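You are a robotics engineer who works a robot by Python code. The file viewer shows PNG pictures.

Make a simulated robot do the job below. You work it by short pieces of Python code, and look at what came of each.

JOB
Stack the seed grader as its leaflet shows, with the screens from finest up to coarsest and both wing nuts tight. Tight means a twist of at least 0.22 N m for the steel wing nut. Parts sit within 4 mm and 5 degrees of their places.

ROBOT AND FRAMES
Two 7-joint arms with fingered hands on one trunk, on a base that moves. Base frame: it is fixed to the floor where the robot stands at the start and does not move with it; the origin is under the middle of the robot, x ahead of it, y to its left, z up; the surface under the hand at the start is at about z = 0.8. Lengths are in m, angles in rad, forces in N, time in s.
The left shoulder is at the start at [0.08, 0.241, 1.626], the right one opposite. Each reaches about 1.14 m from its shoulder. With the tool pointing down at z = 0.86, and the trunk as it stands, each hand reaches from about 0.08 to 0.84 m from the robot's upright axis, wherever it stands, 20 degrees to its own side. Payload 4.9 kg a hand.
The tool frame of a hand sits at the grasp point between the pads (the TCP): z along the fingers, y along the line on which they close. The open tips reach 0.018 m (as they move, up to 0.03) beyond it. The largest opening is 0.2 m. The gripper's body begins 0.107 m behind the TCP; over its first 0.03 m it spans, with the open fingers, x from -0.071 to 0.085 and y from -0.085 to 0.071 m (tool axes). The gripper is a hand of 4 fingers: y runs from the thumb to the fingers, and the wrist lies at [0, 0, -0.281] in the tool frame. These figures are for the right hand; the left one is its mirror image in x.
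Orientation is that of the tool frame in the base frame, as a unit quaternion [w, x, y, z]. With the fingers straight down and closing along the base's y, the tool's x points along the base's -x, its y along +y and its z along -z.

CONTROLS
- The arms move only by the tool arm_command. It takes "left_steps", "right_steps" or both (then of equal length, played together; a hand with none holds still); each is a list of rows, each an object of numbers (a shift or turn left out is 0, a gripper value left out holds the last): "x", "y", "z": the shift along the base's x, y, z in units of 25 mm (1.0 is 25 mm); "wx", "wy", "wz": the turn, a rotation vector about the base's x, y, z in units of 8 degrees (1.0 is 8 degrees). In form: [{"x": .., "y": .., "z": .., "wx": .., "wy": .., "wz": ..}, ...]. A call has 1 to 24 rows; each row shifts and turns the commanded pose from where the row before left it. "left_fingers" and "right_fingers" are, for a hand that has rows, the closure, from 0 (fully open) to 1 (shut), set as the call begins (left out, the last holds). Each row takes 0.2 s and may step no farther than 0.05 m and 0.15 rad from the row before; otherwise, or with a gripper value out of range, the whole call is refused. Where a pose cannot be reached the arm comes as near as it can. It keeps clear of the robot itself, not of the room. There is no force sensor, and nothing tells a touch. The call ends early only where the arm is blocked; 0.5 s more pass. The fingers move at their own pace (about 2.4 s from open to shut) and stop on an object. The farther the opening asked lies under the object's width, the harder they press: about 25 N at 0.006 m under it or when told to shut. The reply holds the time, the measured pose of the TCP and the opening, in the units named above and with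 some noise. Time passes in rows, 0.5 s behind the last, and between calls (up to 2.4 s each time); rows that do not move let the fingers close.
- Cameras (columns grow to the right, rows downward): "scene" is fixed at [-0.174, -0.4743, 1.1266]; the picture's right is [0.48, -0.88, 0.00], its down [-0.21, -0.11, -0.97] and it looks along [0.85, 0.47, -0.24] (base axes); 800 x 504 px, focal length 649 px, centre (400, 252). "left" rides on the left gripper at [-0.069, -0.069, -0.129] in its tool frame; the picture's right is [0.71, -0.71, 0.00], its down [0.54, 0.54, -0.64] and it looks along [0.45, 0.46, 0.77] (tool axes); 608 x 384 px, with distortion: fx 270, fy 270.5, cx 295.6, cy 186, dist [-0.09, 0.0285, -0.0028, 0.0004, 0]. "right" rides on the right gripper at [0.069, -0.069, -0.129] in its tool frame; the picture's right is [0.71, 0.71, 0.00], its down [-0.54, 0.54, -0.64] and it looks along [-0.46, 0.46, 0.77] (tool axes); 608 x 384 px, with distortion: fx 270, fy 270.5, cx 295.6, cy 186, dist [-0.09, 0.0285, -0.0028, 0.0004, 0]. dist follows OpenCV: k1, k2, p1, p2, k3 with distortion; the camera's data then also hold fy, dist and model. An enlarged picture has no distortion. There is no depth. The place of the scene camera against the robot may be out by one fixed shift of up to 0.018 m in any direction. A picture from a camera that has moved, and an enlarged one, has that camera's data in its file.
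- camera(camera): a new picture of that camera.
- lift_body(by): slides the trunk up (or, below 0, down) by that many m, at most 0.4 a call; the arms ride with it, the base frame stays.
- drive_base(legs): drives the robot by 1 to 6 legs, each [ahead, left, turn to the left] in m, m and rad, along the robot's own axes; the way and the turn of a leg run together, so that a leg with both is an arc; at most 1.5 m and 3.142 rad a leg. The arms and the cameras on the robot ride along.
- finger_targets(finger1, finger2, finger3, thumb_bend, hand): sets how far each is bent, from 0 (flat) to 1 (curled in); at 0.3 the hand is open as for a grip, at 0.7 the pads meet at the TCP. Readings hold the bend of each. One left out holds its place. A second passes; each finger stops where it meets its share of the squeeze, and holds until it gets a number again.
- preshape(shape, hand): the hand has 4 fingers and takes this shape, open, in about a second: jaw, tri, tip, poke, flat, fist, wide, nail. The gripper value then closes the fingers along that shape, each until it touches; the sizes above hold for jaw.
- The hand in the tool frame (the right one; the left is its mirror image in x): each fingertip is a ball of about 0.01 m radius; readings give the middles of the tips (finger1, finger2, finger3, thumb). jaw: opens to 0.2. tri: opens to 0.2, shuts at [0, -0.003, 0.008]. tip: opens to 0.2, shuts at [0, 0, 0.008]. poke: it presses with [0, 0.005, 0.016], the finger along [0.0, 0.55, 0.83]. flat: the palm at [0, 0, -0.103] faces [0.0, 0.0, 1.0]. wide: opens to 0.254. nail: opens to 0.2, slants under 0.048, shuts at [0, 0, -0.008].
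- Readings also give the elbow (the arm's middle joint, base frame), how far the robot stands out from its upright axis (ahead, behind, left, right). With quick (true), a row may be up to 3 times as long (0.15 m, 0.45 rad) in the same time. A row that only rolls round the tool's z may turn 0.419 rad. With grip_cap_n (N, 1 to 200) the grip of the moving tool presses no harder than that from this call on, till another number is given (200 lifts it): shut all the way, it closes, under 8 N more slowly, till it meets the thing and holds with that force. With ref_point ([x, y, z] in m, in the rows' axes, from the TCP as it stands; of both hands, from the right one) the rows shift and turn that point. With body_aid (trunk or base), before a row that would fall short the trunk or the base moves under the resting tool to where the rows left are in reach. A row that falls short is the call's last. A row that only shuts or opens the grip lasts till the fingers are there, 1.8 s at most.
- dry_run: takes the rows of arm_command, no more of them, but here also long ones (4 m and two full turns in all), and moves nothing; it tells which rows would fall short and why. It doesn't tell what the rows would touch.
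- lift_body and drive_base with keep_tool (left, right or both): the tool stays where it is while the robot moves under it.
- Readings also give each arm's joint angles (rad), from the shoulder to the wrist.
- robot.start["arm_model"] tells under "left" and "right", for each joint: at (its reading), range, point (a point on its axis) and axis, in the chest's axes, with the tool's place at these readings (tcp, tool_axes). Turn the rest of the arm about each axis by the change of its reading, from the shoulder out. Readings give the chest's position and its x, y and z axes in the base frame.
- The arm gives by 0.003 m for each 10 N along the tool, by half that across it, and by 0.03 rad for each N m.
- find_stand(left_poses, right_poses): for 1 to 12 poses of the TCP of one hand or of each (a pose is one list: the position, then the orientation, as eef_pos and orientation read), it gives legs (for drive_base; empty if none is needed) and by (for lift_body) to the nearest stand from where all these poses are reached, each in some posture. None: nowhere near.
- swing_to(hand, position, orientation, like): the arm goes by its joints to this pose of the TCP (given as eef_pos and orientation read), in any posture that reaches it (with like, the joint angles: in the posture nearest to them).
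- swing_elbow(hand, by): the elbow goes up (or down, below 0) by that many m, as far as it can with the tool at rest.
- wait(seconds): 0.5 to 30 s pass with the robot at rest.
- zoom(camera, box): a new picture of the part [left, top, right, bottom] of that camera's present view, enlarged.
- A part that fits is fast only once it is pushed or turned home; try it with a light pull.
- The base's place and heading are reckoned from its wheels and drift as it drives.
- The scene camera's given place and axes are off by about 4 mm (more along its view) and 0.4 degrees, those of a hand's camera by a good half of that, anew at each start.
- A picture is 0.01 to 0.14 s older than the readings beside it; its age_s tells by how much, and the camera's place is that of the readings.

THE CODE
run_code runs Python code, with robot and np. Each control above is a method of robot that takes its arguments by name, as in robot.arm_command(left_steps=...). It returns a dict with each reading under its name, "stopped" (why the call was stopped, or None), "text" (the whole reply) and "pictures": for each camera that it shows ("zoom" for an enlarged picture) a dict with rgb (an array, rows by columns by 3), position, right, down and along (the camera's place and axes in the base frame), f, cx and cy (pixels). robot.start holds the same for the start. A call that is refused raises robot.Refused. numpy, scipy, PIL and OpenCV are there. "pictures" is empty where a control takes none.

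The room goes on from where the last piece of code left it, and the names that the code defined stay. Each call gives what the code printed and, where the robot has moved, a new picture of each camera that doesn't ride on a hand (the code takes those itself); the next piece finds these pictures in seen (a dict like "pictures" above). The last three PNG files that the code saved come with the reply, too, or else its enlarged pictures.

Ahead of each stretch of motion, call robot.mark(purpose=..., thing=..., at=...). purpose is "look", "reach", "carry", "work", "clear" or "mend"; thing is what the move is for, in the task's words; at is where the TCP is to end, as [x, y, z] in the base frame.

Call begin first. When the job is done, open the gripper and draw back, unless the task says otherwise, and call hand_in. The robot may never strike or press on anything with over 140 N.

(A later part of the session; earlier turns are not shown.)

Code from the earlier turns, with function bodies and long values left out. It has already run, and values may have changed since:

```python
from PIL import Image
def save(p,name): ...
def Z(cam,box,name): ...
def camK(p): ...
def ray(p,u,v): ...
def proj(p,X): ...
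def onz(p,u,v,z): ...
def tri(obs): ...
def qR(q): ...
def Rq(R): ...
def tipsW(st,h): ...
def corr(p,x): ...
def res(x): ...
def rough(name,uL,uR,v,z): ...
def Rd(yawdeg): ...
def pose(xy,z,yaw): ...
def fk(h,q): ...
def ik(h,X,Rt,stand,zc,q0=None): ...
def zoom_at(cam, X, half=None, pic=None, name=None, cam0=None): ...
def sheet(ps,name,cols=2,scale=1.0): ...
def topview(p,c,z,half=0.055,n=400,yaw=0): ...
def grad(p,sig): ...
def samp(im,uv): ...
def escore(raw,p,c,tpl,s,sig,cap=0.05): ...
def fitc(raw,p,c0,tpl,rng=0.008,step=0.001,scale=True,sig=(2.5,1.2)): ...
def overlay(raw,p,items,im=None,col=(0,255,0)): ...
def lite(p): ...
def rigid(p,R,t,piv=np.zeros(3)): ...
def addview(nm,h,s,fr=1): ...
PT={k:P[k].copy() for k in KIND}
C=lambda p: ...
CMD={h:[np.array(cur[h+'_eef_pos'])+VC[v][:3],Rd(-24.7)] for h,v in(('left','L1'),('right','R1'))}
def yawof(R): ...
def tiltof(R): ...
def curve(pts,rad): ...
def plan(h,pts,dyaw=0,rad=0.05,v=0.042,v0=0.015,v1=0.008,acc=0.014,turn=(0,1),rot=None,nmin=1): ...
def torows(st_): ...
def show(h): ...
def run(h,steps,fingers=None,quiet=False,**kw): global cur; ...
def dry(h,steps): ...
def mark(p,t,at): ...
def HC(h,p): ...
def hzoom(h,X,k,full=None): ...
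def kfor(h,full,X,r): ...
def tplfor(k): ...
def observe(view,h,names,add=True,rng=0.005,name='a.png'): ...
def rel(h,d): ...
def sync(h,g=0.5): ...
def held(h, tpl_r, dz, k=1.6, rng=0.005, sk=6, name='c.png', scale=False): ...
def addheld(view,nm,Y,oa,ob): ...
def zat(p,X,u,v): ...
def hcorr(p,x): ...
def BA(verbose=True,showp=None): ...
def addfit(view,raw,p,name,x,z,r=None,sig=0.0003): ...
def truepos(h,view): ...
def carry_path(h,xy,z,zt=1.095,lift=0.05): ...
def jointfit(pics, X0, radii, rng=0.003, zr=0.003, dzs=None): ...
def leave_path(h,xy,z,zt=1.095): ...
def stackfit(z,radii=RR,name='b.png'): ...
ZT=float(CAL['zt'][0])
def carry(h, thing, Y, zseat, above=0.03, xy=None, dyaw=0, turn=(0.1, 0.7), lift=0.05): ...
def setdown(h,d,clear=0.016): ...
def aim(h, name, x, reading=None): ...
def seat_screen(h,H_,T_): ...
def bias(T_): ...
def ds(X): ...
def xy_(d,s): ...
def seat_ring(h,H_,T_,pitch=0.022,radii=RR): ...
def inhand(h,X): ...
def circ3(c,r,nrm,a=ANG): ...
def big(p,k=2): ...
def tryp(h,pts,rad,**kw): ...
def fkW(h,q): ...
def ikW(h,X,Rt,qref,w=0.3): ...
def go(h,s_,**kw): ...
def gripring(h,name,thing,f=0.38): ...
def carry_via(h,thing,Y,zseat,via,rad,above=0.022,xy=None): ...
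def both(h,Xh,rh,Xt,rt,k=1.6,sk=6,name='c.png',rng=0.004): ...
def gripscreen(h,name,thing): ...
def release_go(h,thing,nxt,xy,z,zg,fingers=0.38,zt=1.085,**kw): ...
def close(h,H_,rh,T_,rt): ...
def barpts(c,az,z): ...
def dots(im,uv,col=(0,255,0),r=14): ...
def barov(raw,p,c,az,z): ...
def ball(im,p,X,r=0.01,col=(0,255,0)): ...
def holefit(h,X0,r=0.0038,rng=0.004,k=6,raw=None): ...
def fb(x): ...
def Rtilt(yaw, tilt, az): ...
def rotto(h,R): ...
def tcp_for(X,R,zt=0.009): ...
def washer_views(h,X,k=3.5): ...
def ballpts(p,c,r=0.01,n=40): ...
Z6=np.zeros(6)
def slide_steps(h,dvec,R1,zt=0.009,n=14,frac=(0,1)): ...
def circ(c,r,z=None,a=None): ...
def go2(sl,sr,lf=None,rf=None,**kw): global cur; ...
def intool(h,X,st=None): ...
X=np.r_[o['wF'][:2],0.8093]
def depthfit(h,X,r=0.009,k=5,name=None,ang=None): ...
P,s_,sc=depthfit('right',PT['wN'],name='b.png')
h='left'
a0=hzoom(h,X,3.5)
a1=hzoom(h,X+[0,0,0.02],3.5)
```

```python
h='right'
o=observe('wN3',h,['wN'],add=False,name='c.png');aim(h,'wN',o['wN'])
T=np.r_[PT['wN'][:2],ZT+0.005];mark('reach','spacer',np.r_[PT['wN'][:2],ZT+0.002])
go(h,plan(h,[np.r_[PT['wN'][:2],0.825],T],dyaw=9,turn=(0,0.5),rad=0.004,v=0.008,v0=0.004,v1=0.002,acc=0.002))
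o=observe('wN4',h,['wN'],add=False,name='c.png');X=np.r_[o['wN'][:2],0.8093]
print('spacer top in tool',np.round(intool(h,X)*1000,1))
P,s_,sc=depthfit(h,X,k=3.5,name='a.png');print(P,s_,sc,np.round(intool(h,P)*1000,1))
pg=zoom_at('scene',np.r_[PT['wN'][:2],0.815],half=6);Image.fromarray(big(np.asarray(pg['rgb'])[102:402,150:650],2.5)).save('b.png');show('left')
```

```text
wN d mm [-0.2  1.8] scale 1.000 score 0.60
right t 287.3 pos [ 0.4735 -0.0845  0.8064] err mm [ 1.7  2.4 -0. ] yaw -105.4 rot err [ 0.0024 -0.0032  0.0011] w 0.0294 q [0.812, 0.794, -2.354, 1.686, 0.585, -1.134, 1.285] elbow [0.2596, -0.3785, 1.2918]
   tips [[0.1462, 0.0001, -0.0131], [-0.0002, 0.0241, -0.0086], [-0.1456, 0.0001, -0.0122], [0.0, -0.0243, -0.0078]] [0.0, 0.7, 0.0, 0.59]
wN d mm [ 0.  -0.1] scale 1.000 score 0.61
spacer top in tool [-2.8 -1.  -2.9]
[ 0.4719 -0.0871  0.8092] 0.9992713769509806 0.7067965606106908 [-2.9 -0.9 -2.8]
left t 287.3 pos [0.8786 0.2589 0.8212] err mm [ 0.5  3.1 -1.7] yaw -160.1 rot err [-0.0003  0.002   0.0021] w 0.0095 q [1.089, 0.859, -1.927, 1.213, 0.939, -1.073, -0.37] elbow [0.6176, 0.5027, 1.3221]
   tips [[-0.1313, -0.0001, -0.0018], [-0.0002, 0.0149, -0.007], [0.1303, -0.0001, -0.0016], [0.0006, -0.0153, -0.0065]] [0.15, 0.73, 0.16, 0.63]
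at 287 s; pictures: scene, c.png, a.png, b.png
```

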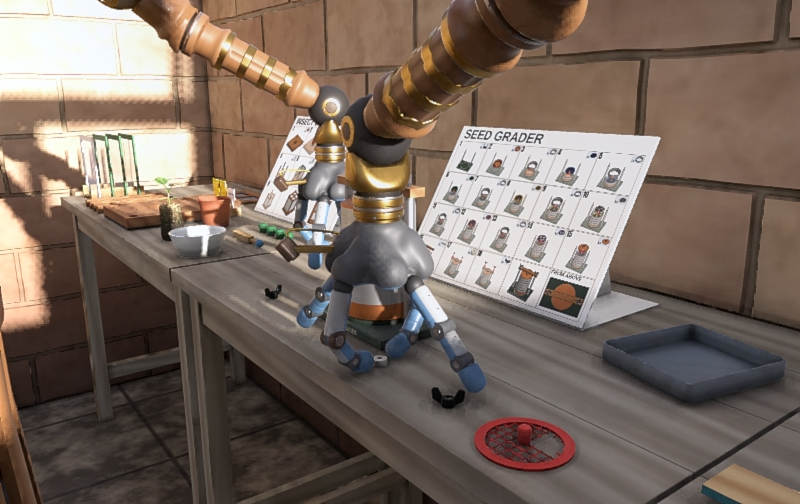

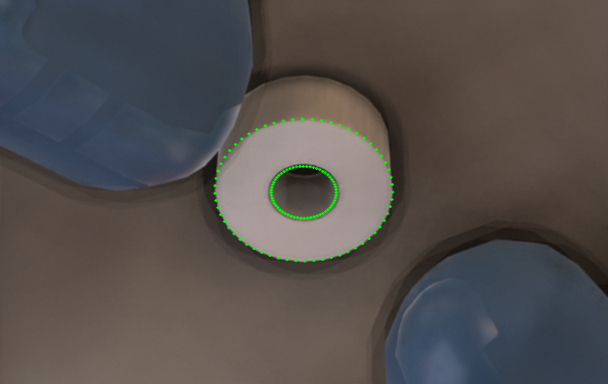

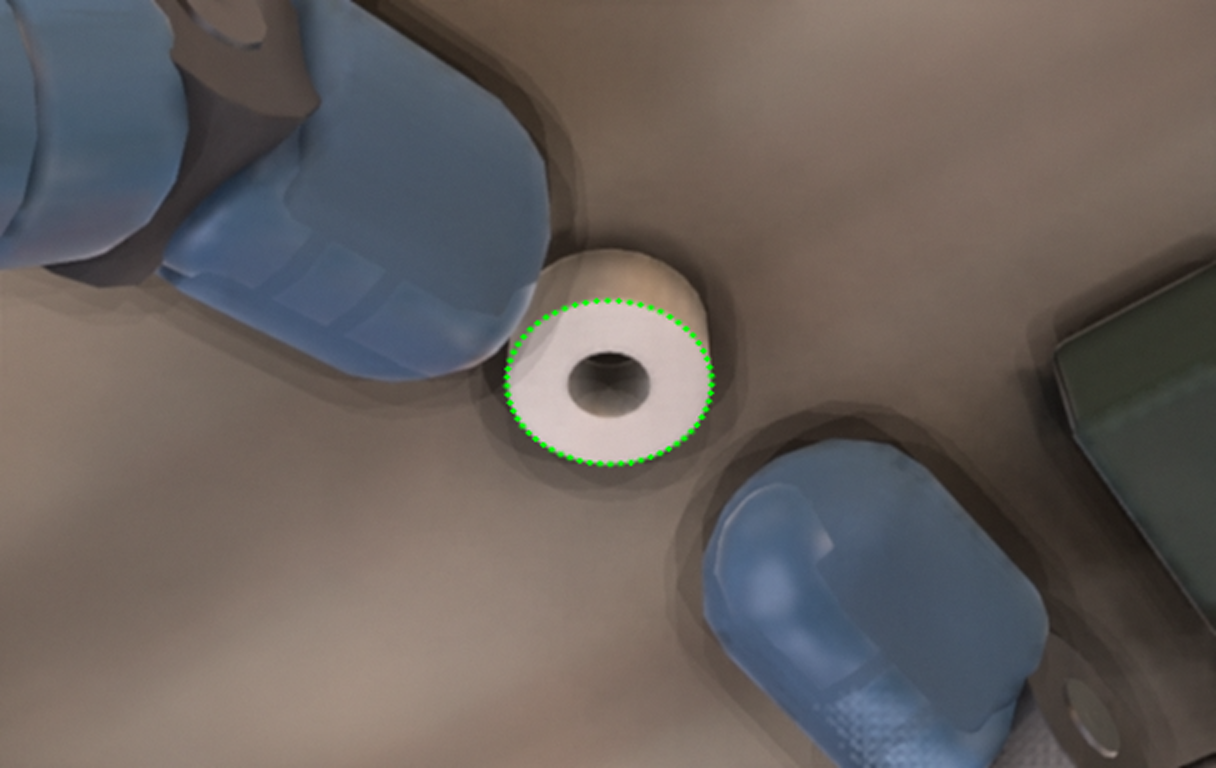

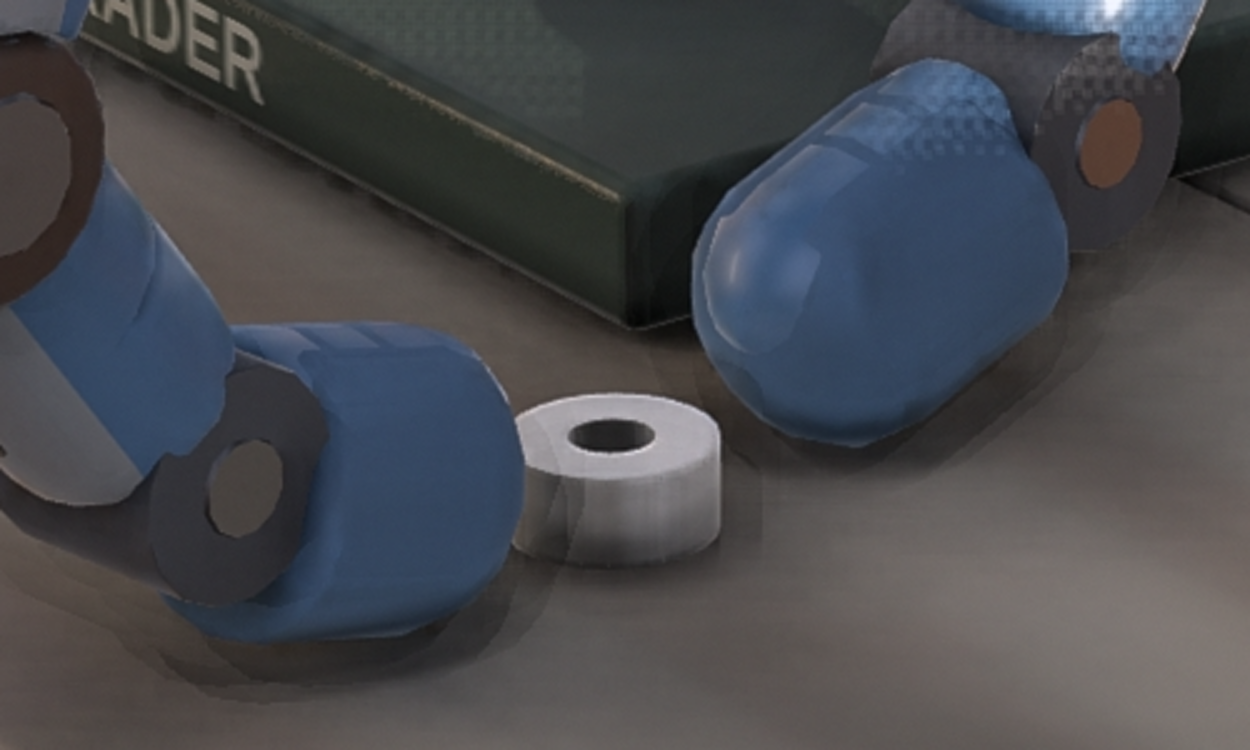

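```python
R=CMD[h][1]
dv=R@np.array([-0.0018,-0.0005,0])+np.array([0,0,-0.0035])
go(h,[np.r_[dv/2,0,0,0]]*2)
P,s_,sc=depthfit(h,X,k=3.5,name='a.png');print(P,s_,sc,np.round(intool(h,P)*1000,1))
o=observe('wN4',h,['wN'],add=False,name='c.png');X=np.r_[o['wN'][:2],0.8093]
print('spacer top in tool',np.round(intool(h,X)*1000,1))
pg=zoom_at('scene',np.r_[PT['wN'][:2],0.815],half=6);Image.fromarray(big(np.asarray(pg['rgb'])[102:402,150:650],2.5)).save('b.png')
```

```text
right t 288.2 pos [ 0.4721 -0.087   0.8014] err mm [ 1.3  1.5 -1.5] yaw -105.4 rot err [ 0.0024 -0.0032  0.0011] w 0.0295 q [0.815, 0.792, -2.36, 1.677, 0.583, -1.124, 1.281] elbow [0.2548, -0.3787, 1.2896]
   tips [[0.1462, 0.0001, -0.0131], [-0.0002, 0.0241, -0.0086], [-0.1456, 0.0001, -0.0122], [0.0, -0.0243, -0.0078]] [0.0, 0.7, 0.0, 0.59]
[ 0.4706 -0.0856  0.8076] 0.9864180479205445 0.7234333528600798 [ 0.9 -1.7 -6.2]
wN d mm [-1.8  2.4] scale 1.000 score 0.61
spacer top in tool [ 1.9 -2.7 -7.9]
at 288 s; pictures: scene, a.png, c.png, b.png
```

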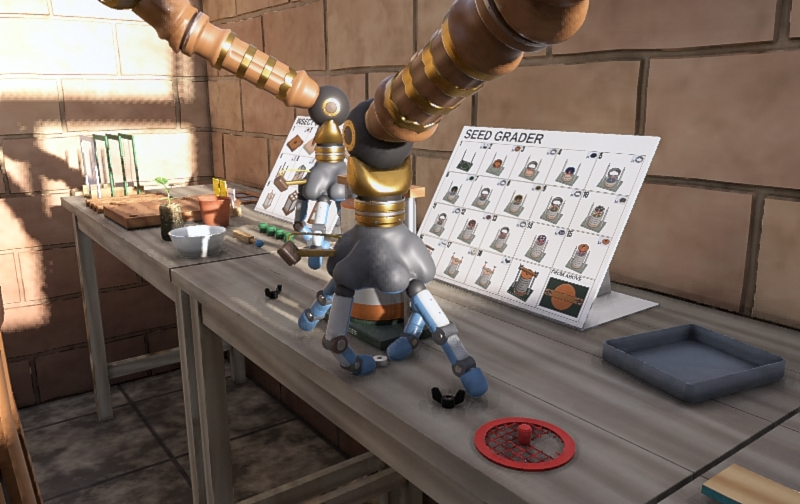

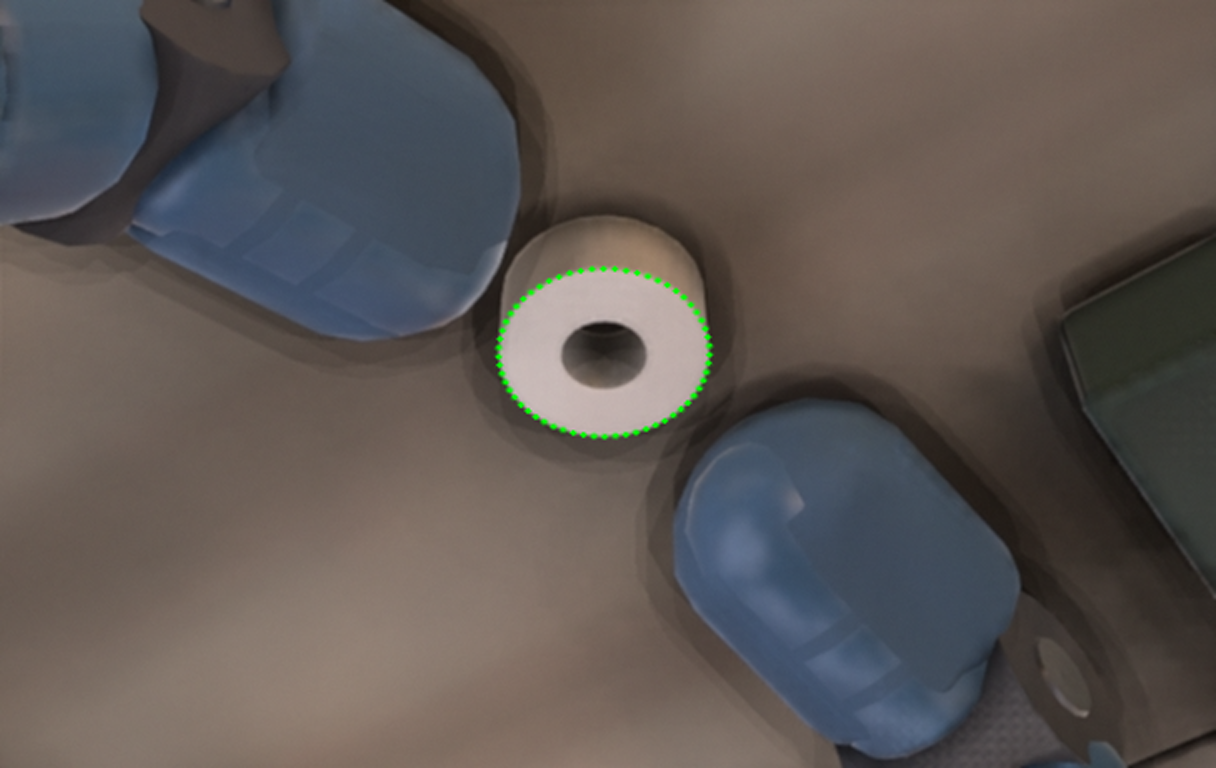

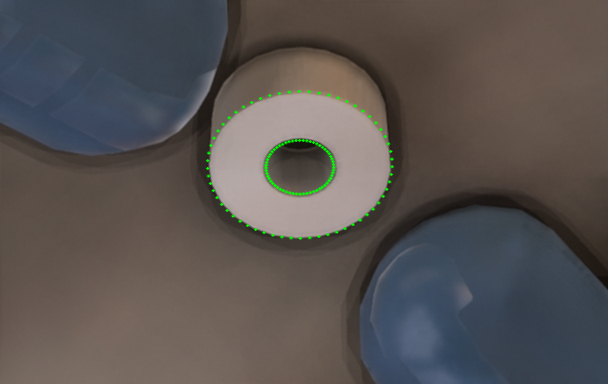

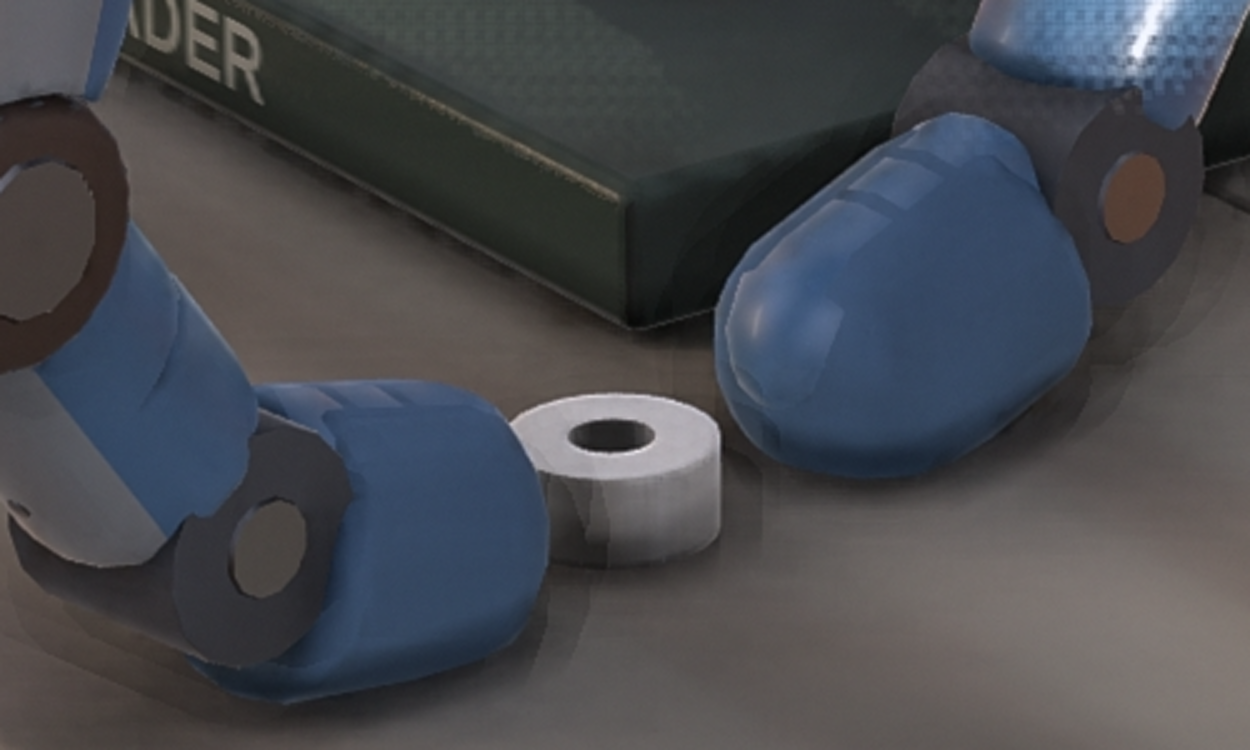

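```python
run(h,[Z6],fingers=1.0,grip_cap_n=5)
mark('carry','spacer',rel(h,[0,0,0.028]))
go(h,[np.r_[0,0,0.004,0,0,0]]+[np.r_[0,0,0.008,0,0,0]]*3)
XR=X+[0,0,0.028]
washer_views(h,XR);show('left')
```

```text
right t 289.7 pos [ 0.4725 -0.0872  0.8031] err mm [1.7 1.3 0.2] yaw -105.4 rot err [ 0.0008 -0.0044  0.0011] w 0.0112 q [0.815, 0.792, -2.358, 1.679, 0.583, -1.127, 1.281] elbow [0.2546, -0.3769, 1.2911]
   tips [[0.136, -0.0001, -0.0056], [-0.0012, 0.0158, -0.0077], [-0.1357, -0.0005, -0.0059], [0.0, -0.0151, -0.0083]] [0.12, 0.73, 0.12, 0.62]
right t 291.0 pos [ 0.4719 -0.0871  0.8315] err mm [1.1 1.4 0.6] yaw -105.4 rot err [ 0.0024 -0.0032  0.0011] w 0.0065 q [0.834, 0.824, -2.353, 1.763, 0.59, -1.178, 1.297] elbow [0.2546, -0.3936, 1.298]
   tips [[0.1354, 0.0006, -0.005], [-0.0001, 0.0109, -0.0086], [-0.1352, -0.0004, -0.0041], [0.0004, -0.0122, -0.0095]] [0.13, 0.74, 0.12, 0.63]
[[ 0.5085  0.0432  0.8369]
 [ 0.4824 -0.0901  0.8401]
 [ 0.4355 -0.2173  0.8352]
 [ 0.4602 -0.0835  0.841 ]]
left t 291.0 pos [0.8786 0.2589 0.8213] err mm [ 0.5  3.1 -1.6] yaw -160.1 rot err [-0.0003  0.002   0.0021] w 0.0098 q [1.089, 0.859, -1.927, 1.213, 0.939, -1.073, -0.37] elbow [0.6176, 0.5027, 1.3221]
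   tips [[-0.1313, -0.0001, -0.0018], [0.0004, 0.0152, -0.0069], [0.132, 0.0003, -0.0021], [0.0002, -0.015, -0.008]] [0.16, 0.73, 0.16, 0.63]
at 291 s; pictures: scene, b.png, a.png
```

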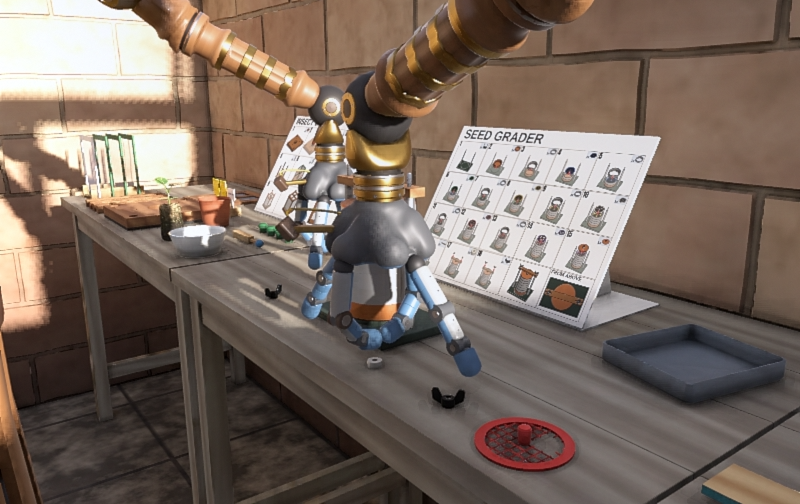

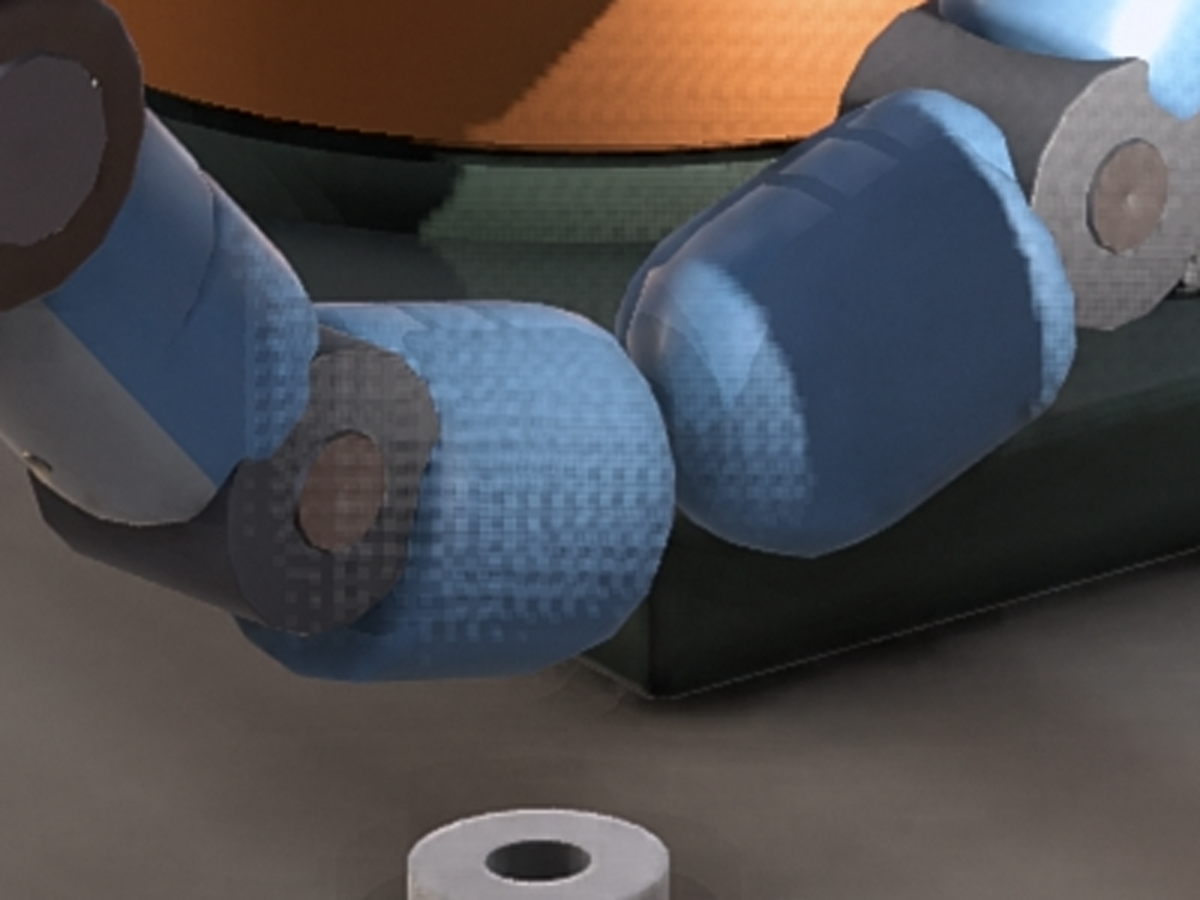

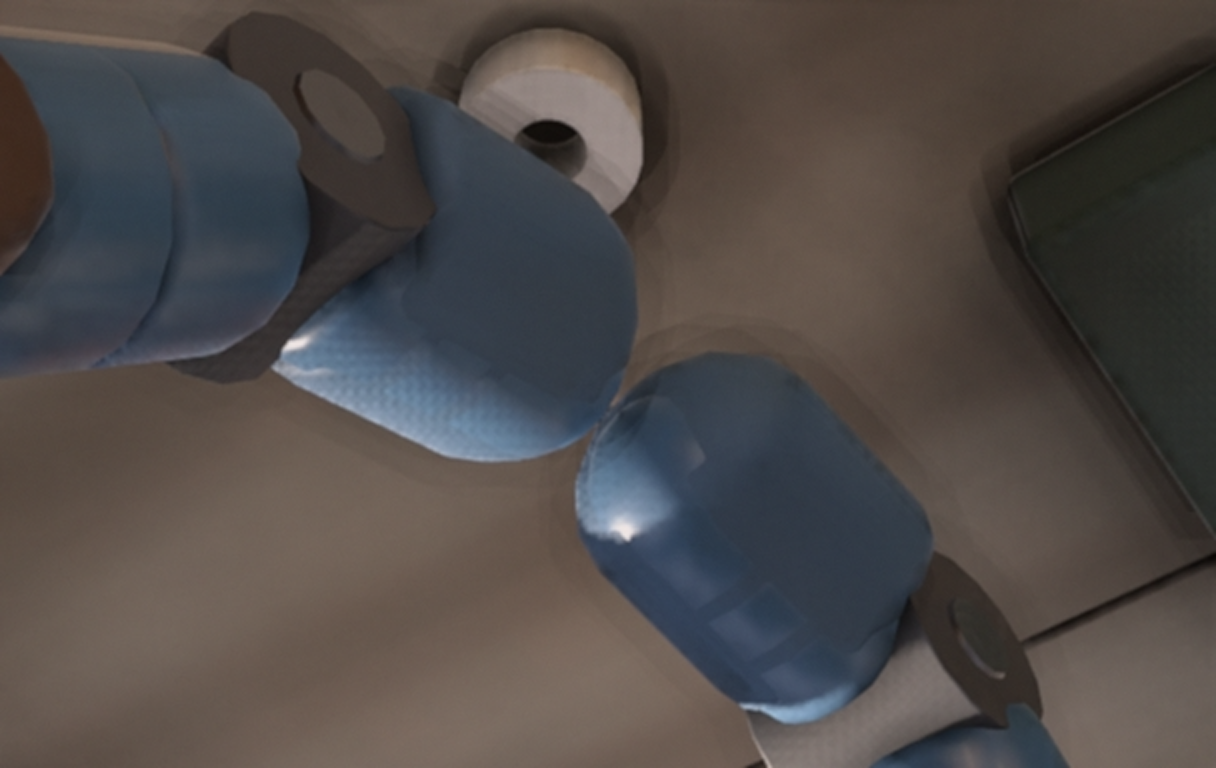

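```python
Xl=np.array([0.8803,0.2597,0.8091])+[0,0,0.02]
a2=hzoom('left',X*0+np.r_[o['wN'][:2]*0+np.array([0.8800,0.2598]),0.8293],3.5)
sheet([big(a1,1.5),big(a2,1.5)],'a.png',cols=2)
pg=zoom_at('scene',PT['wN'],half=6);pc=C(pg);save(pg,'b.png')
x1,sc=fitc(pg,pc,PT['wN']+np.array([-0.005,0.002,0]),tplfor('wN'),rng=0.01,scale=False);print(x1,sc)
PT['wN'][:2]=x1[:2]
o=observe('wN5','right',['wN'],add=False,name='c.png');print(o)
```

```text
[ 0.4638 -0.0828  1.    ] 0.708755500743332
wN d mm [-1.6  1.4] scale 1.000 score 0.37
{'wN': array([ 0.4622, -0.0814,  1.    ])}
at 291 s; pictures: a.png, b.png, c.png
```

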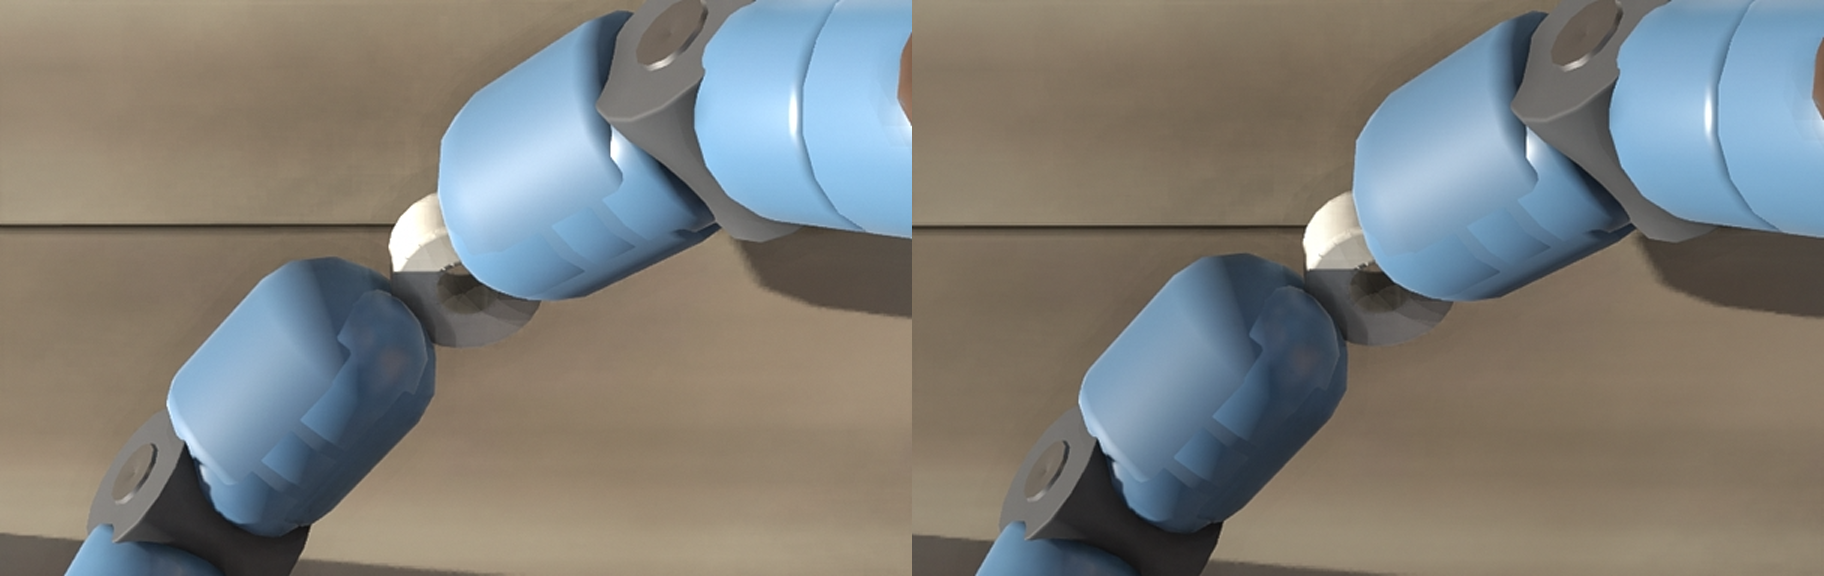

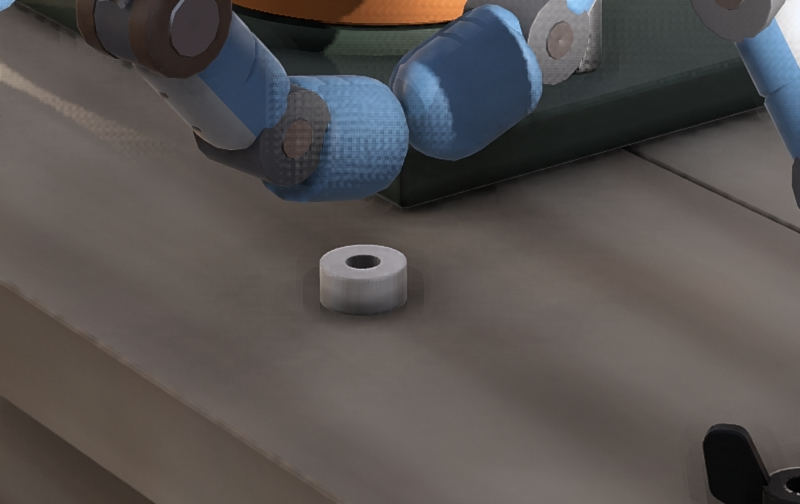

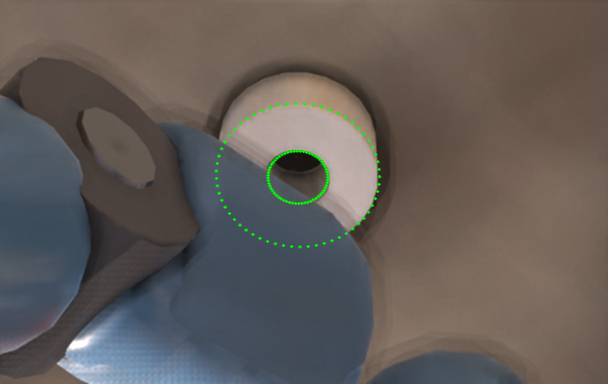

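```python
h='right'
aim(h,'wN',o['wN'])
T=np.r_[PT['wN'][:2],ZT+0.005];mark('mend','spacer',np.r_[PT['wN'][:2],ZT])
s_=plan(h,[np.r_[PT['wN'][:2],0.827],T],rad=0.004,v=0.005,v0=0.002,v1=0.002,acc=0.001)
print(len(s_))
go(h,s_+[Z6],fingers=0.85,grip_cap_n=200)
o=observe('wN4',h,['wN'],add=False,name='c.png');X=np.r_[o['wN'][:2],0.8093]
print('spacer top in tool',np.round(intool(h,X)*1000,1))
P,s_,sc=depthfit(h,X,k=3.5,name='a.png');print(P,s_,sc,np.round(intool(h,P)*1000,1))
pg=zoom_at('scene',np.r_[PT['wN'][:2],0.815],half=6);Image.fromarray(big(np.asarray(pg['rgb'])[102:402,150:650],2.5)).save('b.png');show('left')
```

```text
9
right t 293.2 pos [ 0.4603 -0.0817  0.8048] err mm [-3.5  1.1 -1.6] yaw -105.4 rot err [ 0.0008 -0.0044  0.0011] w 0.029 q [0.834, 0.787, -2.379, 1.705, 0.56, -1.14, 1.297] elbow [0.2475, -0.3779, 1.2895]
   tips [[0.1458, -0.0003, -0.0131], [0.0, 0.0249, -0.0077], [-0.1462, -0.0002, -0.0135], [0.0003, -0.0248, -0.0074]] [0.0, 0.7, 0.0, 0.59]
wN d mm [-1.8 -0.6] scale 1.000 score 0.62
spacer top in tool [-1.2  2.  -4.5]
[ 0.4623 -0.084   0.8085] 0.9939974872733782 0.7019563007401208 [-1.7  2.6 -3.7]
left t 293.2 pos [0.8786 0.2589 0.8212] err mm [ 0.5  3.1 -1.7] yaw -160.1 rot err [-0.0003  0.002   0.0021] w 0.0098 q [1.087, 0.859, -1.927, 1.213, 0.939, -1.073, -0.37] elbow [0.6176, 0.5027, 1.3221]
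   tips [[-0.1313, -0.0001, -0.0018], [0.0004, 0.0152, -0.0069], [0.132, 0.0003, -0.0021], [0.0002, -0.015, -0.008]] [0.16, 0.73, 0.16, 0.63]
at 293 s; pictures: scene, c.png, a.png, b.png
```

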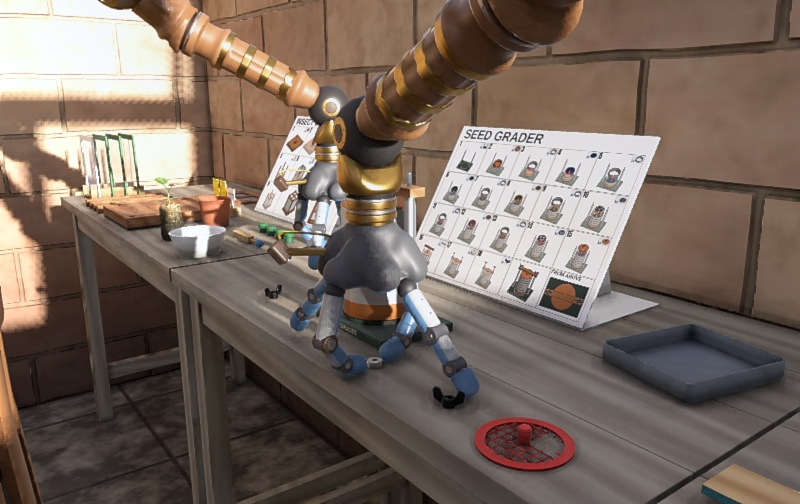

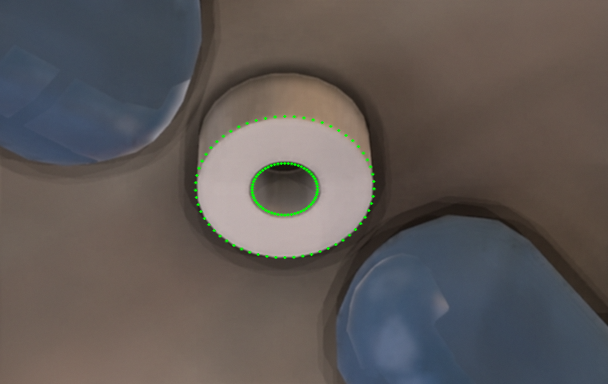

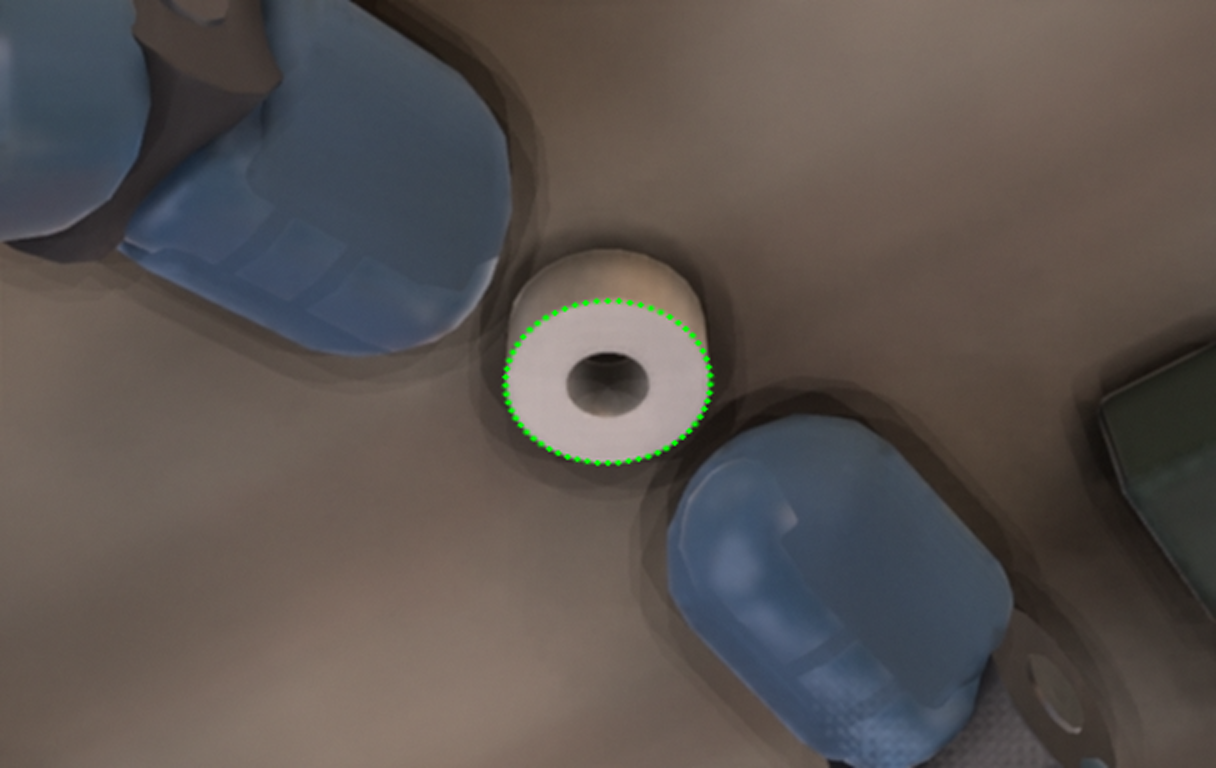

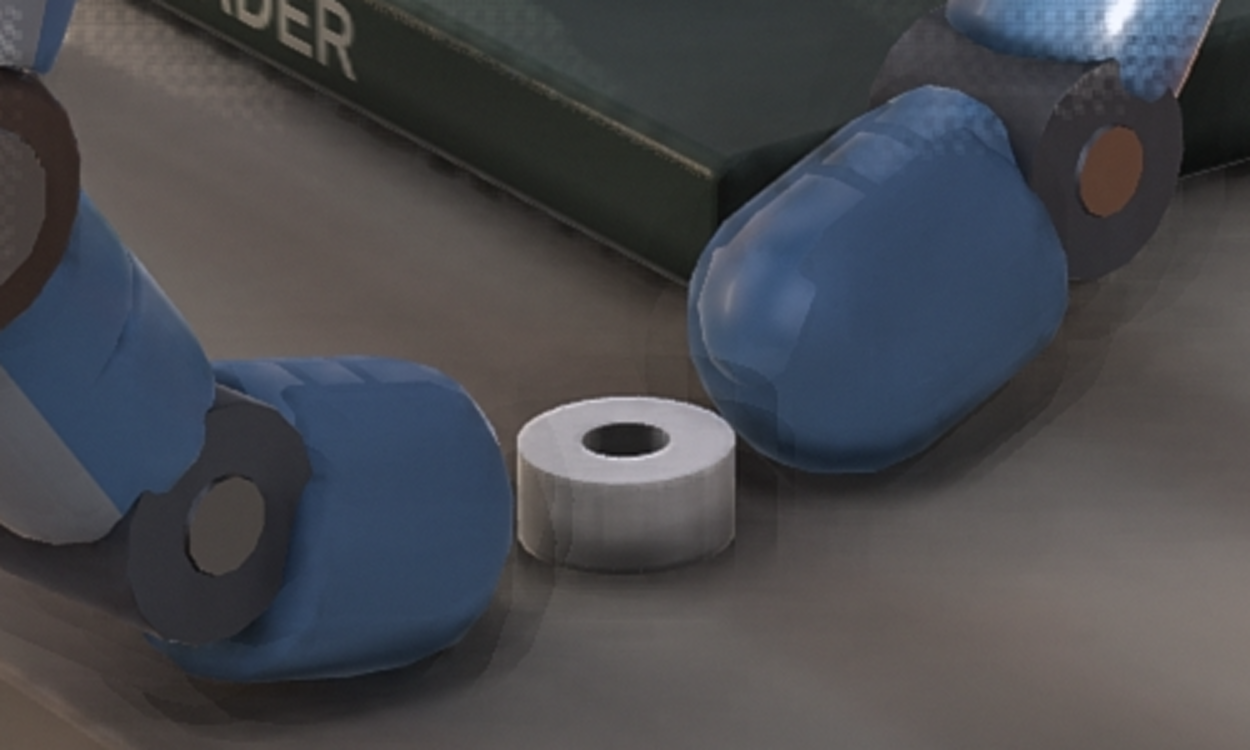

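```python
R=CMD[h][1]
dv=R@np.array([-0.0005,0.0015,0])+np.array([0,0,-0.006])
go(h,[np.r_[dv*0.5,0,0,0],np.r_[dv*0.3,0,0,0],np.r_[dv*0.2,0,0,0]])
P,s_,sc=depthfit(h,X,k=3.5,name='a.png');print(P,s_,sc,np.round(intool(h,P)*1000,1))
pg=zoom_at('scene',np.r_[PT['wN'][:2],0.815],half=6);Image.fromarray(big(np.asarray(pg['rgb'])[102:402,150:650],2.5)).save('b.png')
```

```text
right t 294.3 pos [ 0.4624 -0.0819  0.8007] err mm [-2.7  1.8  0.3] yaw -105.4 rot err [ 0.0024 -0.0032  0.0011] w 0.0297 q [0.831, 0.782, -2.375, 1.691, 0.562, -1.133, 1.292] elbow [0.2494, -0.3755, 1.2881]
   tips [[0.1458, -0.0003, -0.0131], [0.0, 0.0249, -0.0077], [-0.1462, -0.0002, -0.0135], [0.0003, -0.0248, -0.0074]] [0.0, 0.7, 0.0, 0.59]
[ 0.463  -0.0825  0.8076] 0.9865462534311621 0.7184586791148928 [-0.4  0.8 -6.9]
at 294 s; pictures: scene, a.png, b.png
```

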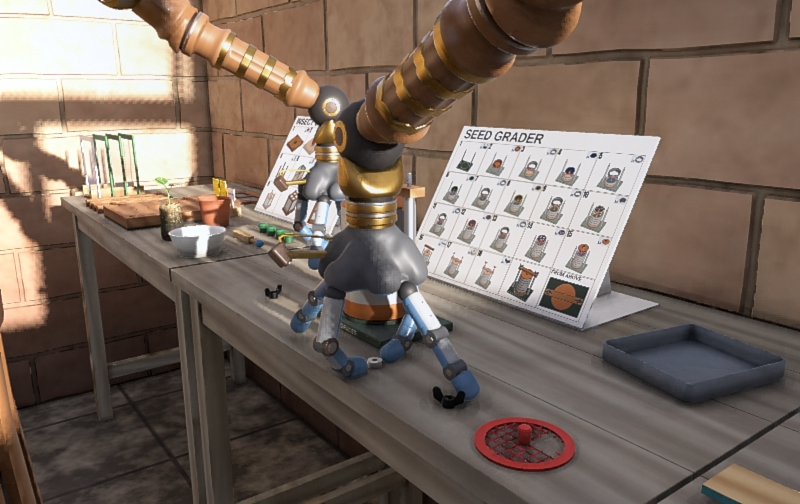

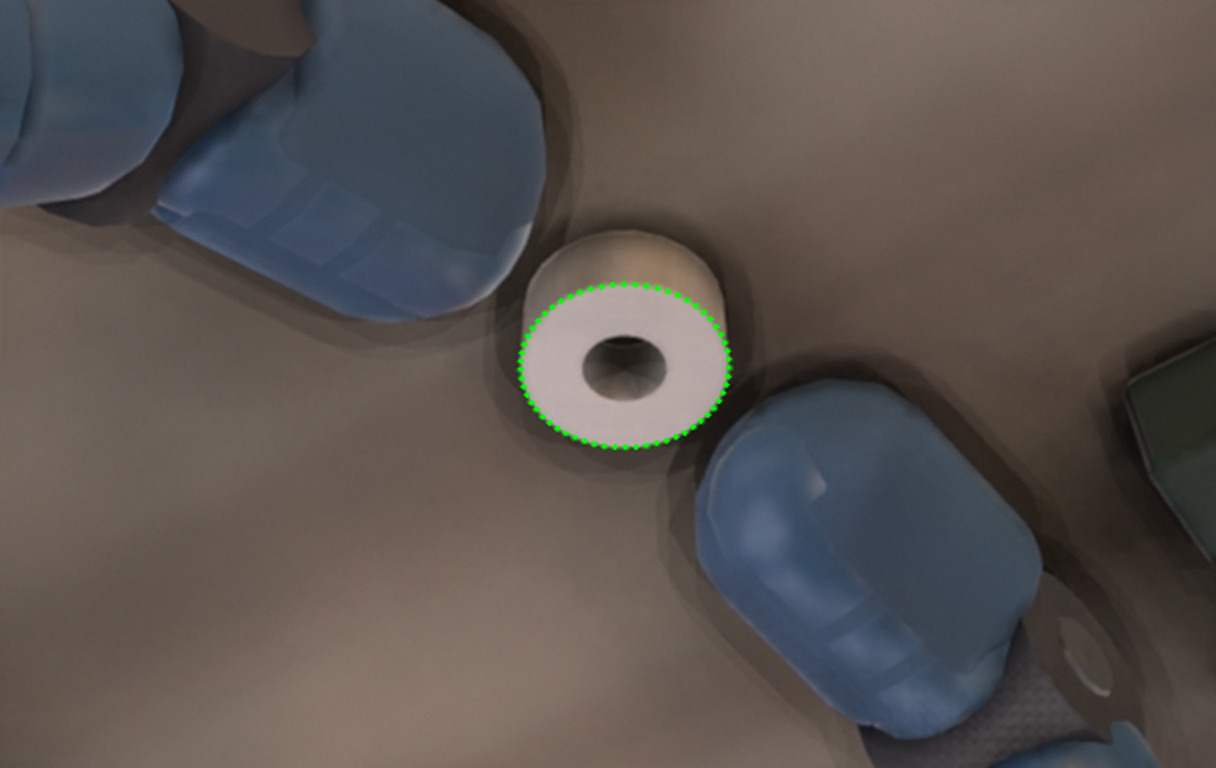

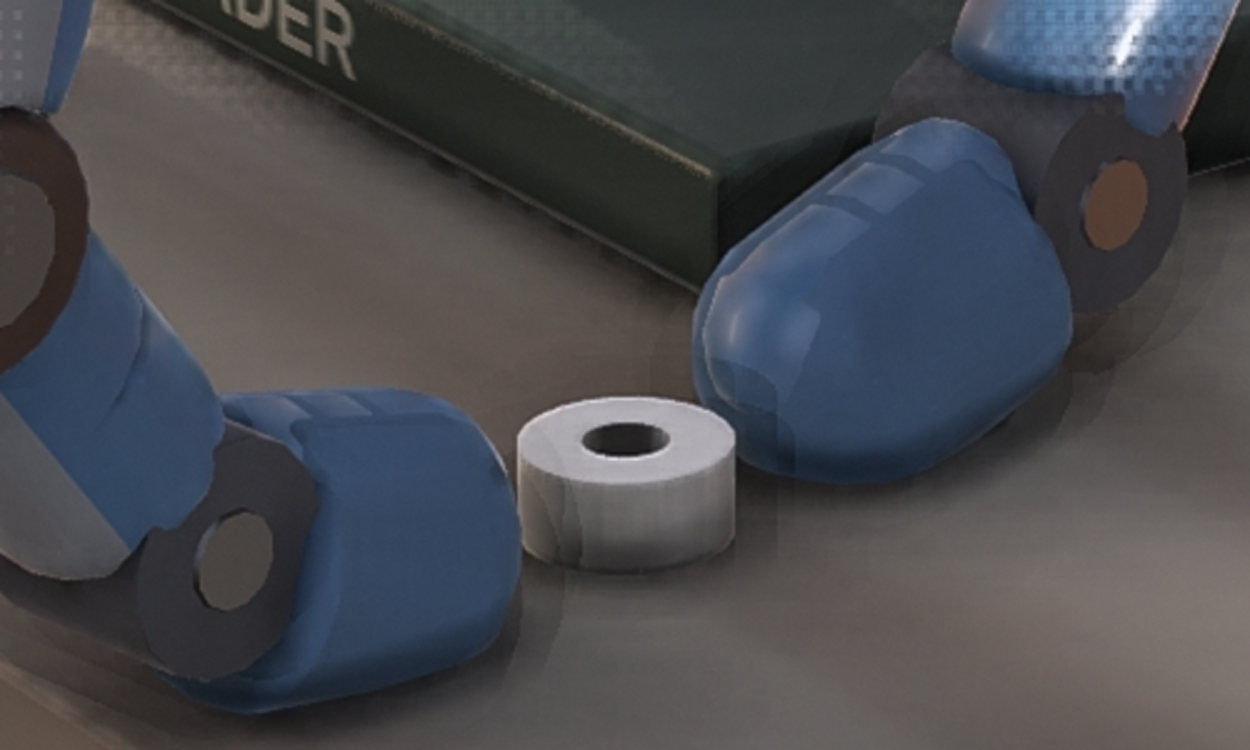

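```python
run(h,[Z6],fingers=1.0,grip_cap_n=5)
a=hzoom(h,X,3.5);Image.fromarray(big(a)).save('a.png')
pg=zoom_at('scene',np.r_[PT['wN'][:2],0.815],half=6);Image.fromarray(big(np.asarray(pg['rgb'])[102:402,150:650],2.5)).save('b.png')
```

```text
right t 295.0 pos [ 0.4628 -0.0816  0.8008] err mm [-2.3  2.1  0.4] yaw -105.4 rot err [ 0.0024 -0.0032  0.0011] w 0.0155 q [0.831, 0.782, -2.375, 1.691, 0.562, -1.133, 1.292] elbow [0.2494, -0.3755, 1.2881]
   tips [[0.1458, -0.0003, -0.0131], [0.0005, 0.0174, -0.0083], [-0.1462, -0.0002, -0.0135], [-0.0002, -0.0167, -0.0082]] [0.0, 0.72, 0.0, 0.62]
at 295 s; pictures: scene, a.png, b.png
```

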